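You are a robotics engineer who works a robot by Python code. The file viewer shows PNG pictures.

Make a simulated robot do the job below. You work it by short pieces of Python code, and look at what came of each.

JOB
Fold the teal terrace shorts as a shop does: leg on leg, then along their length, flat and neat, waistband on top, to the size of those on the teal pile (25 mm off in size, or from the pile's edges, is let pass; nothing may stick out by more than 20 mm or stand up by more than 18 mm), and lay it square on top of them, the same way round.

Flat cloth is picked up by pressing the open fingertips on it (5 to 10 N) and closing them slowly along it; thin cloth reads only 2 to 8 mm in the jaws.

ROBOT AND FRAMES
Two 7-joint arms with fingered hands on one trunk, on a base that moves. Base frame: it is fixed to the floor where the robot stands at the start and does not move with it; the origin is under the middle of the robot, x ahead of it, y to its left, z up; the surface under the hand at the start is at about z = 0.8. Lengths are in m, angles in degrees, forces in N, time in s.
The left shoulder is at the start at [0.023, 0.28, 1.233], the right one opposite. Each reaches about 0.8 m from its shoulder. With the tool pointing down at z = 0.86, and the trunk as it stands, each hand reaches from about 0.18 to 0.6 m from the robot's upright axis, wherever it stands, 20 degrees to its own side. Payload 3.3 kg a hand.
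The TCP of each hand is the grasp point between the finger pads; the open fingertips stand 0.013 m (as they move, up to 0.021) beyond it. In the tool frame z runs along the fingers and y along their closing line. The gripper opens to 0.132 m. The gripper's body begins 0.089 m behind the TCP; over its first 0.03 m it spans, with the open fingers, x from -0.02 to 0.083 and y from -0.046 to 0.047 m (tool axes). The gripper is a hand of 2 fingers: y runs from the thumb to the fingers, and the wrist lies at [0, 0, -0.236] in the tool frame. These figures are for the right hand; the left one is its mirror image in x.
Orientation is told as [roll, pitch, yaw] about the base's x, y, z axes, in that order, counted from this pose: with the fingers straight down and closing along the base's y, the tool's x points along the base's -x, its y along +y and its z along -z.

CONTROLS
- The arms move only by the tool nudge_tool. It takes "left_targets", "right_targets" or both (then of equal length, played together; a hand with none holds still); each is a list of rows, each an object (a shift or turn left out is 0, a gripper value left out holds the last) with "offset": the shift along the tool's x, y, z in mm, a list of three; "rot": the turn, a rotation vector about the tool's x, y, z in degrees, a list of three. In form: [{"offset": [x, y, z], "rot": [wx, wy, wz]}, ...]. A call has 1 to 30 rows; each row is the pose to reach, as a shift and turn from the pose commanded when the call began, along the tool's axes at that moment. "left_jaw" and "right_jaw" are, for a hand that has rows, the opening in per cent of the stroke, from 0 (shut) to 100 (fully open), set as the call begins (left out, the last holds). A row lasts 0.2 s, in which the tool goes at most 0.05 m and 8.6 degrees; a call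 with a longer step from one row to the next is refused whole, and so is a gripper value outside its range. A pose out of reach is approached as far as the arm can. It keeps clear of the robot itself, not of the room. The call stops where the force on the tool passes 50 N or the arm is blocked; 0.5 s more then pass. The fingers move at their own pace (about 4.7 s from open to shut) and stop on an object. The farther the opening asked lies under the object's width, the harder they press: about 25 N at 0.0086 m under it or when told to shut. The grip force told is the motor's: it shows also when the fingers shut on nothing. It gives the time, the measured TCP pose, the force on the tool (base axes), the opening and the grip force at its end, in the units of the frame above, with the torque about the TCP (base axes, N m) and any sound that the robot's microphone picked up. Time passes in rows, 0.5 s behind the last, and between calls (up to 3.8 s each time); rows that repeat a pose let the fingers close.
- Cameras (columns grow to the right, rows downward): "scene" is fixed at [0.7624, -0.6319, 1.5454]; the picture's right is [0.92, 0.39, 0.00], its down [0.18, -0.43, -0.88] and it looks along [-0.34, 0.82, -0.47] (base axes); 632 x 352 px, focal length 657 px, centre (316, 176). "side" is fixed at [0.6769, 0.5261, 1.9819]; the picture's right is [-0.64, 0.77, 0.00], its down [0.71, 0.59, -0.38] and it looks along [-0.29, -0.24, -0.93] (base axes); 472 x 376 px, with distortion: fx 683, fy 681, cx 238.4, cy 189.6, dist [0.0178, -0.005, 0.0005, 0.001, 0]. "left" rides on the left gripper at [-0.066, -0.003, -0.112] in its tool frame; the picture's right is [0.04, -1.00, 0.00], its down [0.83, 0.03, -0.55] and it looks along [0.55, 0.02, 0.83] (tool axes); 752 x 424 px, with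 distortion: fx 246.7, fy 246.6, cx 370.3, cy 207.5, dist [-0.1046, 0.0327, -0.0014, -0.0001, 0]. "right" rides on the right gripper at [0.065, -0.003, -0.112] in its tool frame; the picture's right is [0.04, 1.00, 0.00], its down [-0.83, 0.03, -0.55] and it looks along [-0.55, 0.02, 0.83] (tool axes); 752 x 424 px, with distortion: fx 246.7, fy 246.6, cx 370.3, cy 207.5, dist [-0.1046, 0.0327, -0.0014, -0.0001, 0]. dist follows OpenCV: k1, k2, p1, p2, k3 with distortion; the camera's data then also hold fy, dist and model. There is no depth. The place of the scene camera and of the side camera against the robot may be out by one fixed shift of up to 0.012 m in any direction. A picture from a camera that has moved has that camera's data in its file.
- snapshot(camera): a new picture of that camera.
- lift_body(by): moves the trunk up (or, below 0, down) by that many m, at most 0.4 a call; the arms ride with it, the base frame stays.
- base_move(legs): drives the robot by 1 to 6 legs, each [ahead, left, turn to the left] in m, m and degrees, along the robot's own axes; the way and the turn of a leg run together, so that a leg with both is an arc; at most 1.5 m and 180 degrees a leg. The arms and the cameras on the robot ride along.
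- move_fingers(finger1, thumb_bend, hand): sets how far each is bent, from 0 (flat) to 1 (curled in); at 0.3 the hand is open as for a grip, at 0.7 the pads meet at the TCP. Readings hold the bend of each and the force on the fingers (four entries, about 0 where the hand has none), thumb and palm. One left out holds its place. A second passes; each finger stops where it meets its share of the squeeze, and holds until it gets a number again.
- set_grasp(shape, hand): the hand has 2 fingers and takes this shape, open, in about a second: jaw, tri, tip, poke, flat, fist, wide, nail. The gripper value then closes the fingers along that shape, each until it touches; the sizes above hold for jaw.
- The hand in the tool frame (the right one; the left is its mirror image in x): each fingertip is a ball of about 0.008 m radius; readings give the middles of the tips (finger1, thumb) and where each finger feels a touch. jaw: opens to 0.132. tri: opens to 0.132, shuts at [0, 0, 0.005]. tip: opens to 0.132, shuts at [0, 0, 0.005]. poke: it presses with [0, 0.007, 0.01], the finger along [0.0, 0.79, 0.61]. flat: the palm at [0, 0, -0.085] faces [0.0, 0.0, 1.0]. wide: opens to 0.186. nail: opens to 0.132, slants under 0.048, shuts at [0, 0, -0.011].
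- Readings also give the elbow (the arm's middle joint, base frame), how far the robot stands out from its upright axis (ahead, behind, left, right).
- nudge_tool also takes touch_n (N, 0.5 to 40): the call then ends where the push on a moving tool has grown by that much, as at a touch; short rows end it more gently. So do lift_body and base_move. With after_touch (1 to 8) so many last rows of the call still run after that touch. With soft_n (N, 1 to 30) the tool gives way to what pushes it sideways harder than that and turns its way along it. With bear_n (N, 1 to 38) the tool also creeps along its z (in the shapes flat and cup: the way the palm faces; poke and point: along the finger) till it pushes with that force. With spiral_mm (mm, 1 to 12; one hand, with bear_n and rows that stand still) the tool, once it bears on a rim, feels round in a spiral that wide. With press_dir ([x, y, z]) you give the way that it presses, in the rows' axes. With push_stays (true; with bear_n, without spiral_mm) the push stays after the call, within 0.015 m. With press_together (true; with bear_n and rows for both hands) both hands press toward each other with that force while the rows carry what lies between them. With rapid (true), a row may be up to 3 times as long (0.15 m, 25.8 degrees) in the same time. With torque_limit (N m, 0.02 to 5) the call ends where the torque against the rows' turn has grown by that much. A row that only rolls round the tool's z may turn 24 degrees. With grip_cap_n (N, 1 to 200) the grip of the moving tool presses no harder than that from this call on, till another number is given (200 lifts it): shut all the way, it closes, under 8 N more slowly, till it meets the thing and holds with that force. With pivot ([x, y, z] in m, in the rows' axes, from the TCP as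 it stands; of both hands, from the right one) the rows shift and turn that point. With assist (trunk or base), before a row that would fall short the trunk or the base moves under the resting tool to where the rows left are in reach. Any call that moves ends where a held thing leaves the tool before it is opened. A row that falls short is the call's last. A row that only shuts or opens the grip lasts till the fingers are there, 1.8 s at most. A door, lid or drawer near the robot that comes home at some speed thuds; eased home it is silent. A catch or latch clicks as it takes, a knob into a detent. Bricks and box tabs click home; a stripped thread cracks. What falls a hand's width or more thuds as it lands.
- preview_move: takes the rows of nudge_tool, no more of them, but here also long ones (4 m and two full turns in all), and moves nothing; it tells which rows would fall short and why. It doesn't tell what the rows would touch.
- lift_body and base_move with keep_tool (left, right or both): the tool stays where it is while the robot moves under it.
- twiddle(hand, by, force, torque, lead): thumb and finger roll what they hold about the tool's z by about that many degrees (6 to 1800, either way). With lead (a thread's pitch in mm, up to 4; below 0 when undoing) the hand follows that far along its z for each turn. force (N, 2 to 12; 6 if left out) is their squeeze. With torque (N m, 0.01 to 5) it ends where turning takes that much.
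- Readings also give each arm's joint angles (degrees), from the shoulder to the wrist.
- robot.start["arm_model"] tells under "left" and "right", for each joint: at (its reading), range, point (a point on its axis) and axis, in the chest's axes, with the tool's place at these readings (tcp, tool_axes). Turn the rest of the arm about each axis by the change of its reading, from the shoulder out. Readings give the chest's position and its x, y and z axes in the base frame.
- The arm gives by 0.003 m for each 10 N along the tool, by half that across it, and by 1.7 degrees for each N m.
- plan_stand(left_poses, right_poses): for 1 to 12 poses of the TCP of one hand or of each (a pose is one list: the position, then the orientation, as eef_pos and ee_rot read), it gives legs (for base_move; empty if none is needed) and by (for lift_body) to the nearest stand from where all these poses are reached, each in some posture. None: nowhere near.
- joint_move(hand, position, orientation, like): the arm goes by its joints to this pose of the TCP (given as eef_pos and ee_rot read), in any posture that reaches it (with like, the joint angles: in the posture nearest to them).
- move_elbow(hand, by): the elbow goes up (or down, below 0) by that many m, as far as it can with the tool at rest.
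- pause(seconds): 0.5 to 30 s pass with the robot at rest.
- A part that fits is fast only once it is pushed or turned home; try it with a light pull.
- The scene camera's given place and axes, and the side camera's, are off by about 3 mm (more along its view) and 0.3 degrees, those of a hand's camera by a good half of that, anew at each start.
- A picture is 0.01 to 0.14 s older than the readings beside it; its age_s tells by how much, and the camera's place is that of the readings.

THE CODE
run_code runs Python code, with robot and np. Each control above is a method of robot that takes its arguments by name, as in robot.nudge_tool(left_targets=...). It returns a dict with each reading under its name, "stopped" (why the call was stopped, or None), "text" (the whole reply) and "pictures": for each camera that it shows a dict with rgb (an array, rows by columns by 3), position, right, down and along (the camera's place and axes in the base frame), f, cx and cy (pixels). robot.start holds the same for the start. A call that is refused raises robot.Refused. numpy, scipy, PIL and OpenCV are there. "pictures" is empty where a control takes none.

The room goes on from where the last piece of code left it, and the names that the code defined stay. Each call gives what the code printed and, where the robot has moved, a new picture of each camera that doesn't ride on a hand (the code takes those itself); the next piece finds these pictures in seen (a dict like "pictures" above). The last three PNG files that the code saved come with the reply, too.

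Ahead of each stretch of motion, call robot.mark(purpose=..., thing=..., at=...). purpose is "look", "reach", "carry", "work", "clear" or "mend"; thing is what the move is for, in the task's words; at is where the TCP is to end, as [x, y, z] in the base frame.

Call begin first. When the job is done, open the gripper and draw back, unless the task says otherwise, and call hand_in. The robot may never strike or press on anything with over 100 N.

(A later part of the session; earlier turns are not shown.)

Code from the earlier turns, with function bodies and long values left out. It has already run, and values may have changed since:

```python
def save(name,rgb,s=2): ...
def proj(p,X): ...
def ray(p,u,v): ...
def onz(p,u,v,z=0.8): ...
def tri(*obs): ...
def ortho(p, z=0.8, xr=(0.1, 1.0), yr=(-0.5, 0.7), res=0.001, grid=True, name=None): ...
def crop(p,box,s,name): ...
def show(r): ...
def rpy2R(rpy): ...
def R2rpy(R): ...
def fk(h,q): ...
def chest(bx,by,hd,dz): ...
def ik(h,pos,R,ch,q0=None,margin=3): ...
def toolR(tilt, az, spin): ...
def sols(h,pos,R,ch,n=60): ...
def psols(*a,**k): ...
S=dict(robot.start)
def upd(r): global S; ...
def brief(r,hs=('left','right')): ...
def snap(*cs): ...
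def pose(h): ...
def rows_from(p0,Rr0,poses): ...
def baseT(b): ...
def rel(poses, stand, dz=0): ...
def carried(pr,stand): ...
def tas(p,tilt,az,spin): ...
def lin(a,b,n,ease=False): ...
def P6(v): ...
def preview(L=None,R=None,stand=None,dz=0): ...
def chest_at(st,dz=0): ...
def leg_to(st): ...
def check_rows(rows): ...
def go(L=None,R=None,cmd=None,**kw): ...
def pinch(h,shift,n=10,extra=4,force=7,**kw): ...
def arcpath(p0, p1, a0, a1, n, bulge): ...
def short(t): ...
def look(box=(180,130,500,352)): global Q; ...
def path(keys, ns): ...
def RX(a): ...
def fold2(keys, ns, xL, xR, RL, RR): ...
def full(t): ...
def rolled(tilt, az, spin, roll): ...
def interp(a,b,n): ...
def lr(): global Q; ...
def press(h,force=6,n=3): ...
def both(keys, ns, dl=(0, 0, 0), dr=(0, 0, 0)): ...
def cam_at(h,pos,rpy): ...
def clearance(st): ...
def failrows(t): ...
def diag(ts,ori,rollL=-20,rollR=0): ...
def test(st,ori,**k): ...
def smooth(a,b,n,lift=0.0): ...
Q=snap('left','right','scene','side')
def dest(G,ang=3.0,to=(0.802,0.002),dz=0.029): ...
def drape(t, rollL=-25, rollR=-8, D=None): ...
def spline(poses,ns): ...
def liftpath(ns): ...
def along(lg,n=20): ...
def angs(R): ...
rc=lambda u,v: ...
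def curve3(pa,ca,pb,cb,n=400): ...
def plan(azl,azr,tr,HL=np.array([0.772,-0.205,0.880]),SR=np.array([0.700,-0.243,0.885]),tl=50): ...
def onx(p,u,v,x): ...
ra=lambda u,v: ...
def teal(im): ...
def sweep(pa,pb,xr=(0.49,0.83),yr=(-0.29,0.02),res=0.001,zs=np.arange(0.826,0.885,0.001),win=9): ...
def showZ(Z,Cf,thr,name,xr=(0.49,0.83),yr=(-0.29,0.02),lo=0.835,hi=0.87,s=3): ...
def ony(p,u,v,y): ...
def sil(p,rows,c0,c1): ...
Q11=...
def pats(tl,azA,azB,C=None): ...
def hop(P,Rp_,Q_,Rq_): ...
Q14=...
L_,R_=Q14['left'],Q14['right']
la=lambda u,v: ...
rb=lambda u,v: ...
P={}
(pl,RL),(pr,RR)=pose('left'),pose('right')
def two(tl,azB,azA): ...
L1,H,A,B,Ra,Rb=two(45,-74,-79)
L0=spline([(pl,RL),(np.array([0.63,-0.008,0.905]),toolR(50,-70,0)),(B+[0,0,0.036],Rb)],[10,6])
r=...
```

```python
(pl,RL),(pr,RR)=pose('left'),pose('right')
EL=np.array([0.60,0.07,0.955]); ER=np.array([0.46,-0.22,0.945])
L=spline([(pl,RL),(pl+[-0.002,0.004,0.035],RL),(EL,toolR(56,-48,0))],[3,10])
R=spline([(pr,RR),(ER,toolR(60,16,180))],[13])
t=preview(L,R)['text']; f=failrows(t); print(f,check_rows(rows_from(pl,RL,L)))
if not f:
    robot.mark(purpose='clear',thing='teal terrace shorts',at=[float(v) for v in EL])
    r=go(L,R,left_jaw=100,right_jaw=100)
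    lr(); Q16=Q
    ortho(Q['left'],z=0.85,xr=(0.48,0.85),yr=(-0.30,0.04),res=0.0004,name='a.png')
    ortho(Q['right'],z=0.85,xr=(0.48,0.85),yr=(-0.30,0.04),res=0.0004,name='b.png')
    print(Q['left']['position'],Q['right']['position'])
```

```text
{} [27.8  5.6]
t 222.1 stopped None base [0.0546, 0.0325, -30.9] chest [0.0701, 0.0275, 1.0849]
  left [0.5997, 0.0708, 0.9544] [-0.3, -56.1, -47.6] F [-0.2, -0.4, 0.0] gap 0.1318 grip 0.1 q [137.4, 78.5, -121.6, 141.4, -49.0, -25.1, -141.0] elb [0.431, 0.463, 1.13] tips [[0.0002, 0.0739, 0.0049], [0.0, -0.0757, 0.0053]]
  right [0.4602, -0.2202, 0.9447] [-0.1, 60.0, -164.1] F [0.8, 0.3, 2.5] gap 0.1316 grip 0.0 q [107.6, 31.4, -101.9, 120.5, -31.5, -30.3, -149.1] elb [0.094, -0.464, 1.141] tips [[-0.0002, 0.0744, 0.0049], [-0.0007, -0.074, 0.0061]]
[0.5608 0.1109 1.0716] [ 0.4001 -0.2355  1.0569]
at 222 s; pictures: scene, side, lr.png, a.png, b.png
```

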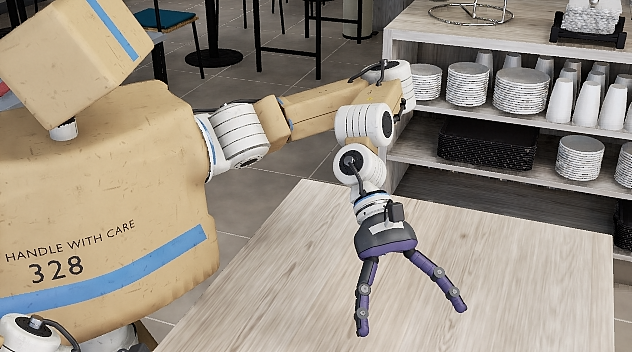

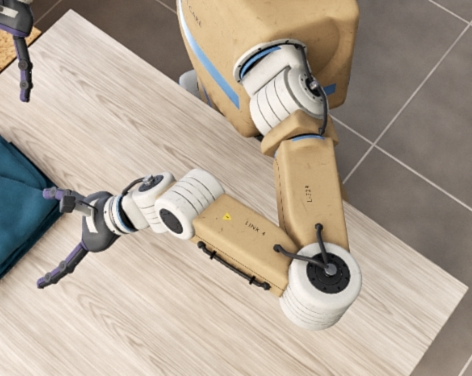

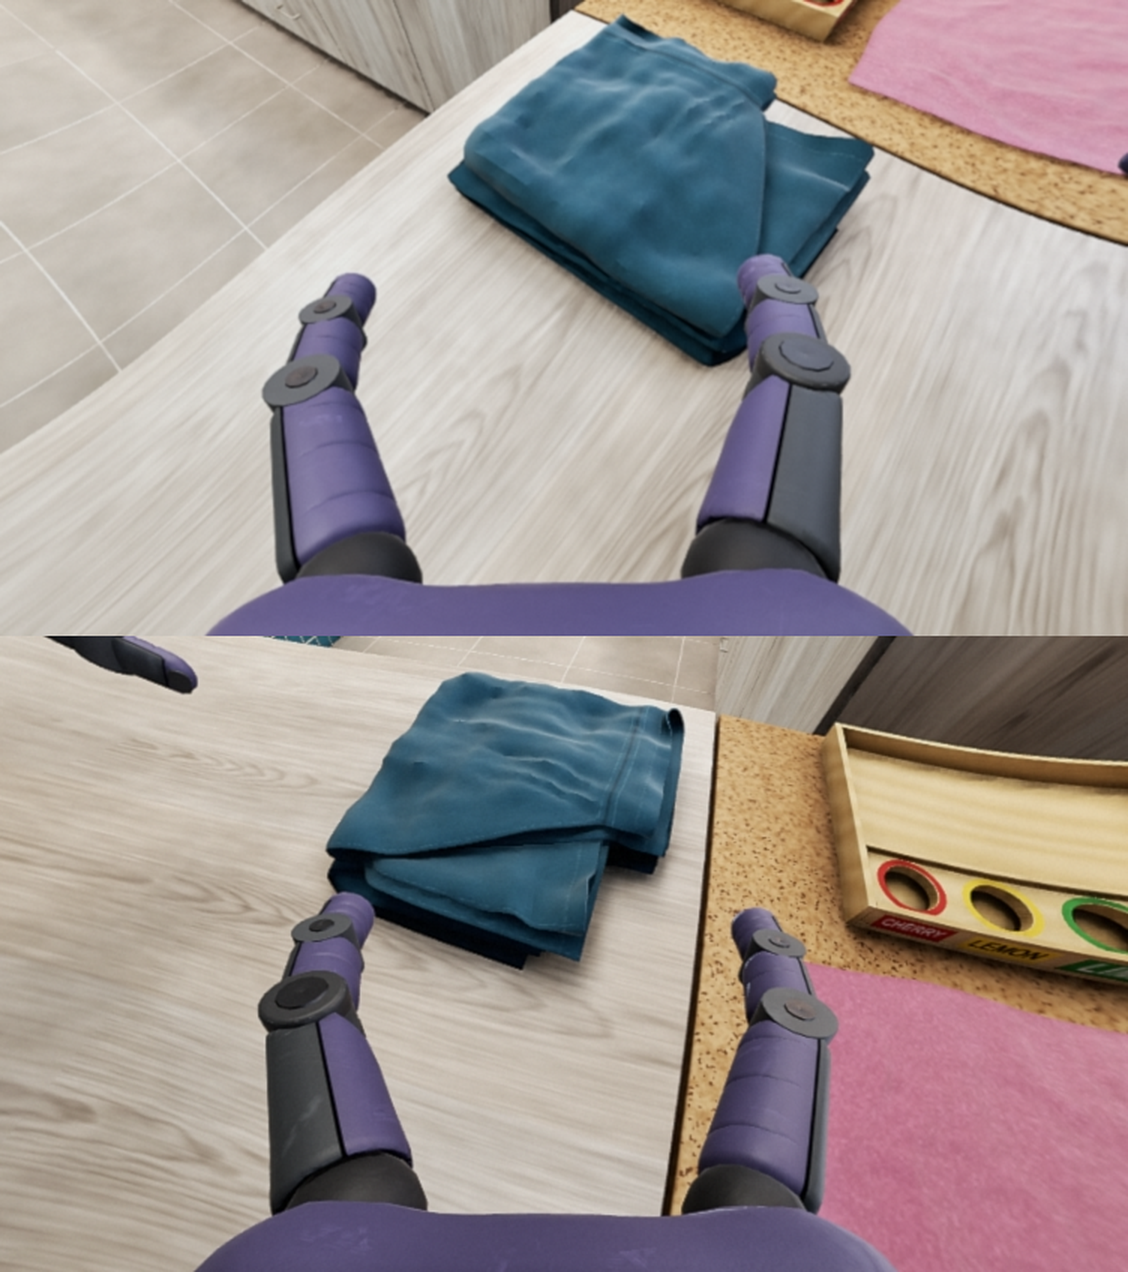

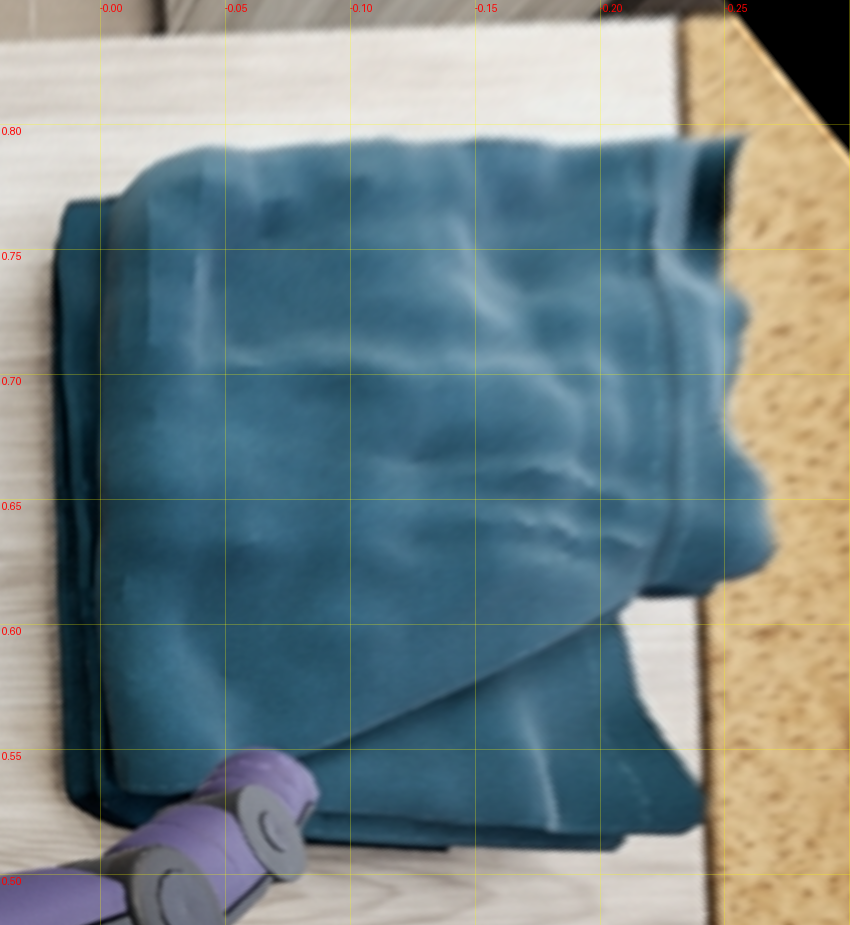

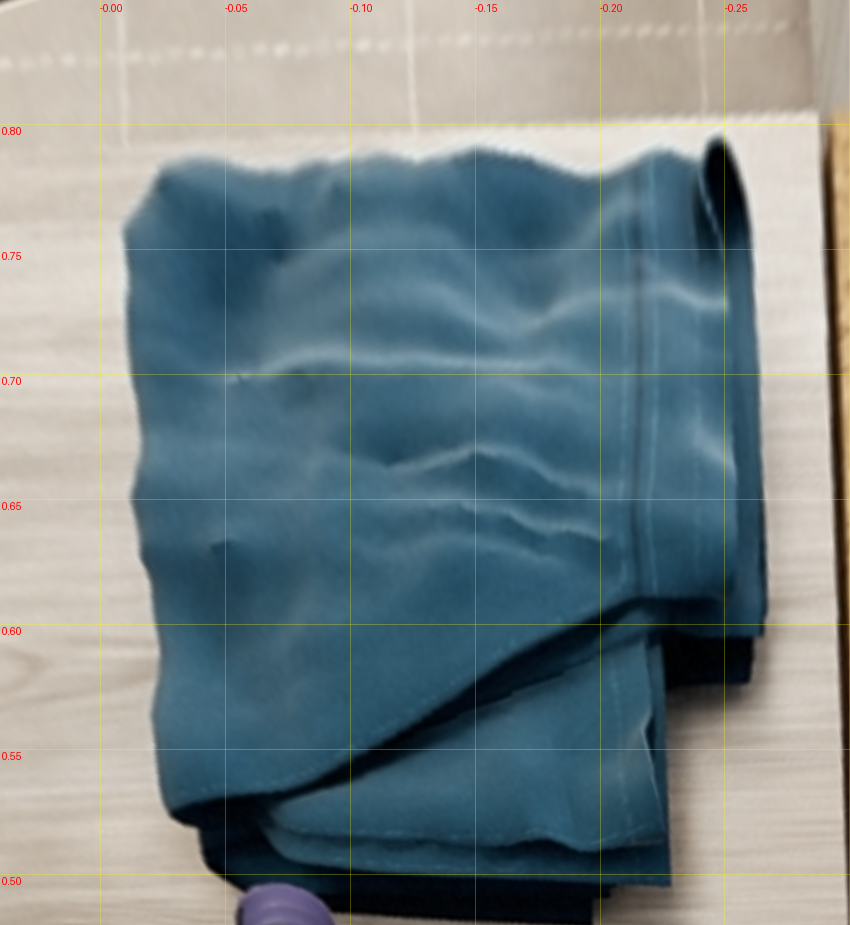

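```python
crop(Q16['left'],(290,0,600,250),4,'a.png')
crop(Q16['right'],(205,15,470,235),5,'b.png')
Z4,Cf4=sweep(Q16['left'],Q14['left'],win=7); showZ(Z4,Cf4,0.5,'c.png')
```

```text
at 222 s; pictures: a.png, b.png, c.png
```

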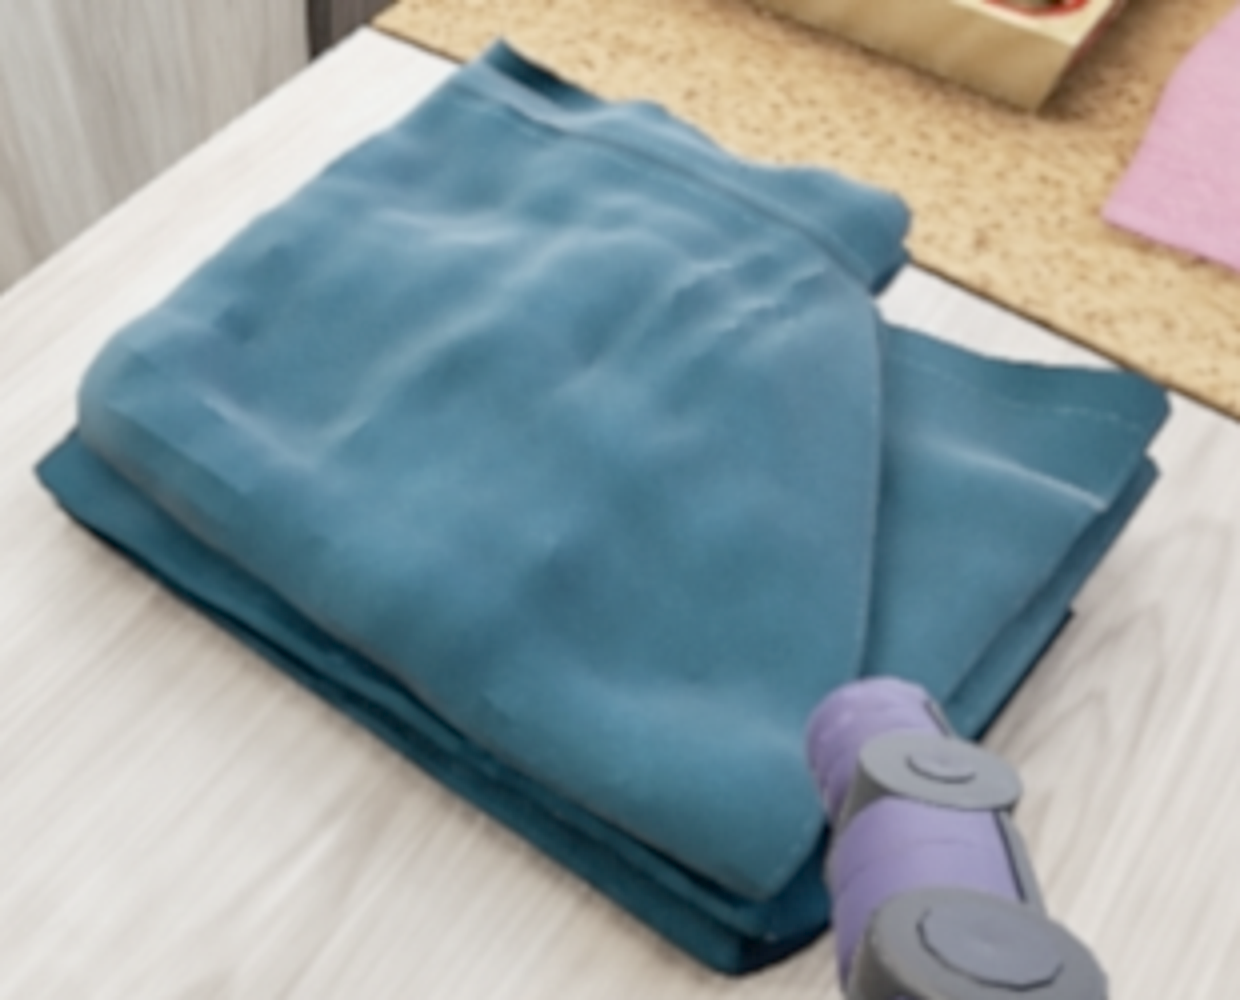

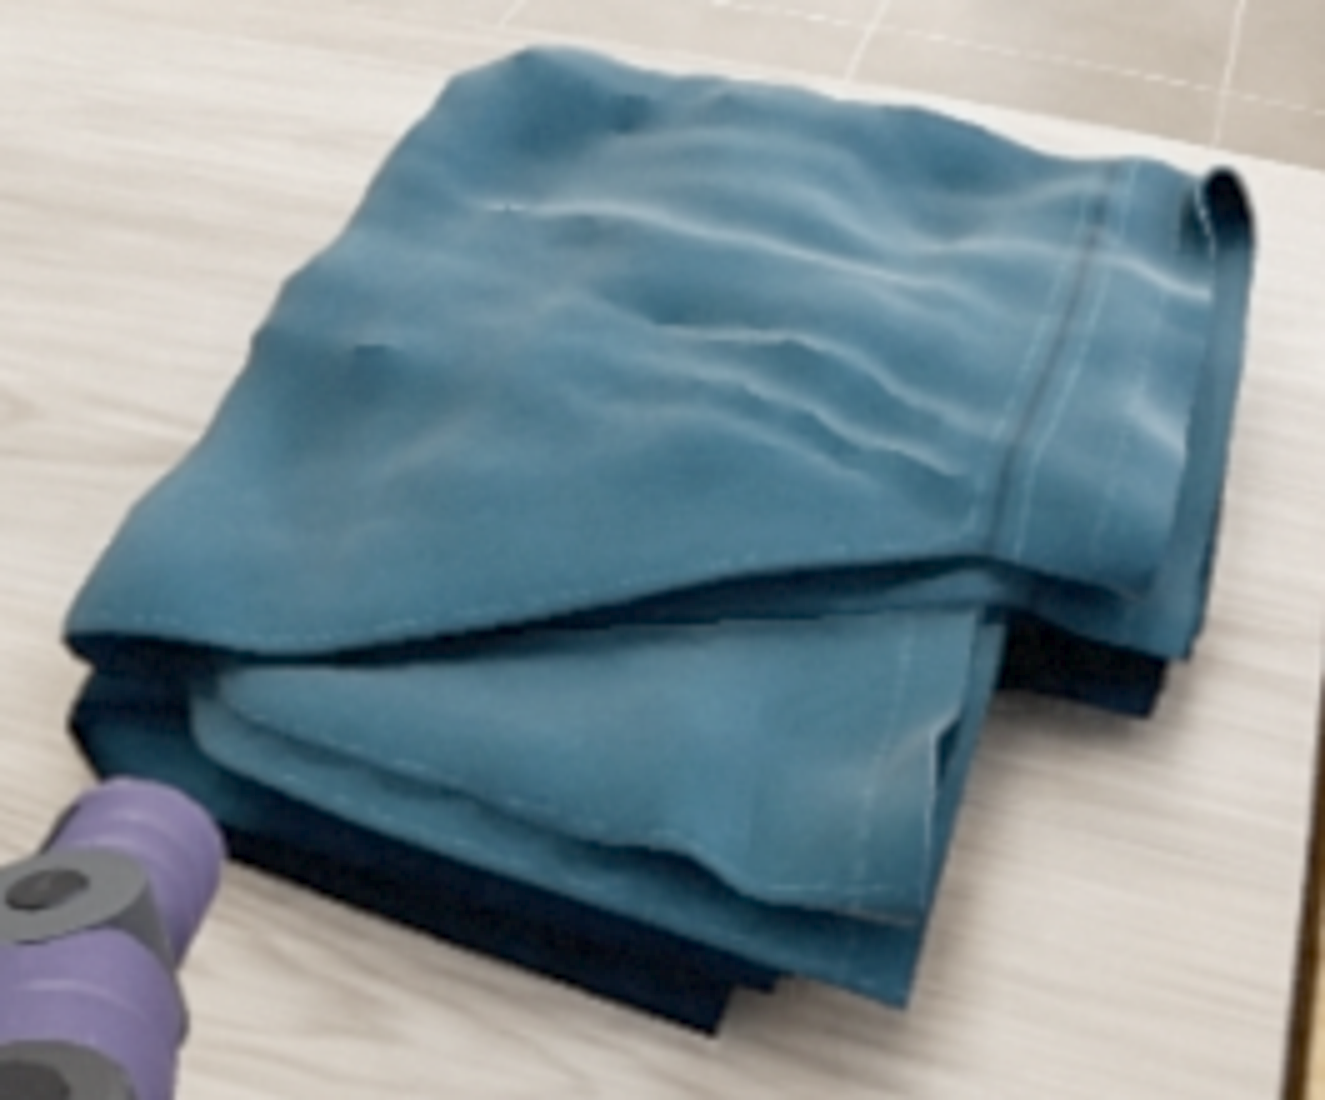

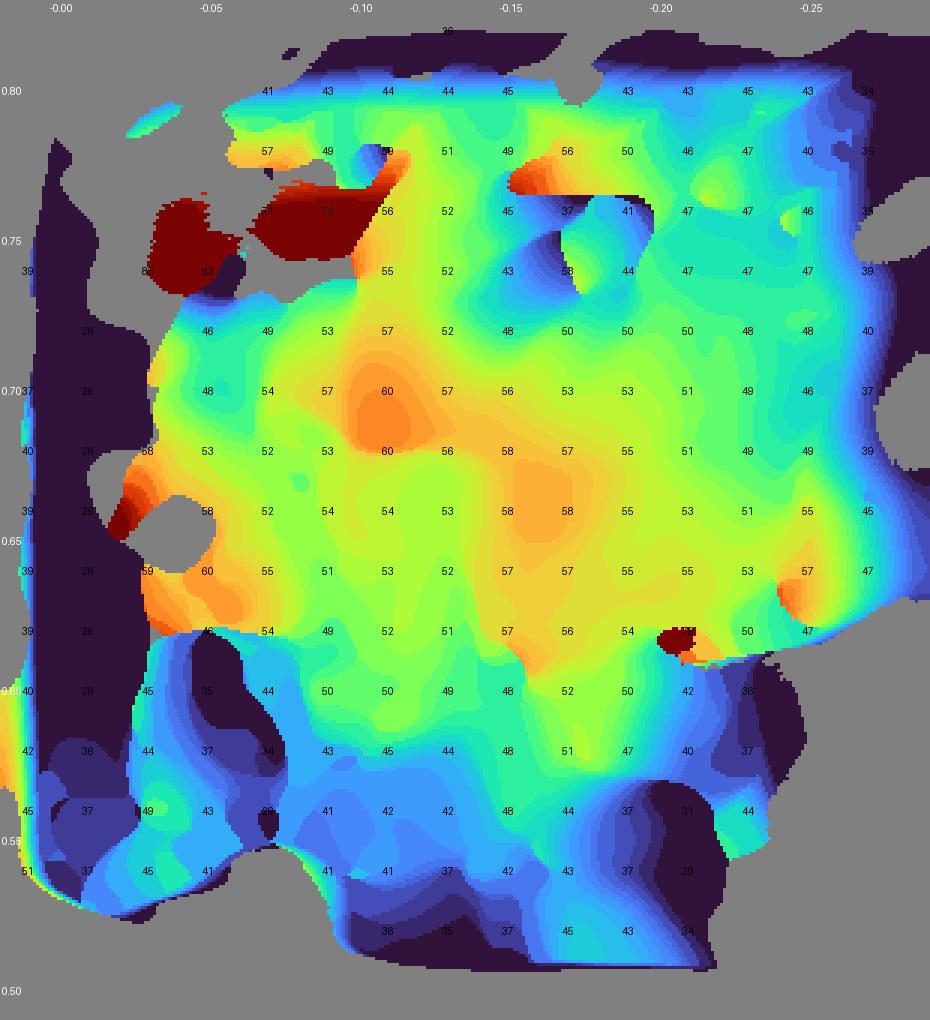

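```python
L_,R_=Q16['left'],Q16['right']
la=lambda u,v:(290+u/4-0.375,v/4-0.375); rb=lambda u,v:(205+u/5-0.4,15+v/5-0.4)
for n,a,b in (('top hem corner',(1168,408),(922,918)),('top hem edge',(1135,372),(932,830)),('lower hem corner',(1158,470),(905,1008)),('far waistband corner',(500,38),(1220,167)),('far fold corner',(135,355),(535,48)),('top waistband corner',(910,212),(1165,540)),('lowest pair hem',(1072,612),(715,1037))):
    print(n,tri((L_,*la(*a)),(R_,*rb(*b))))
for p in ((450,80),(390,155),(290,280),(255,340),(140,500)):
    print('fold top',ony(R_,*rb(*p),-0.02))
```

```text
top hem corner (array([ 0.5165, -0.2271,  0.8524]), [0.0023, 0.0023])
top hem edge (array([ 0.5315, -0.2241,  0.8594]), [0.0021, 0.0021])
lower hem corner (array([ 0.5055, -0.2282,  0.8335]), [0.0017, 0.0017])
far waistband corner (array([ 0.7875, -0.2453,  0.8552]), [0.0017, 0.0017])
far fold corner (array([ 0.7704, -0.0338,  0.8573]), [0.0008, 0.0008])
top waistband corner (array([ 0.6214, -0.2532,  0.8573]), [0.0009, 0.0009])
lowest pair hem (array([ 0.4987, -0.1888,  0.8043]), [0.0014, 0.0014])
fold top [ 0.74   -0.02    0.8594]
fold top [ 0.7012 -0.02    0.8578]
fold top [ 0.644  -0.02    0.8559]
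fold top [ 0.6236 -0.02    0.8522]
fold top [ 0.5673 -0.02    0.8488]
at 222 s; pictures: none, as the robot has not moved
```

Request:
hand_in()

```text
Handed in.
```

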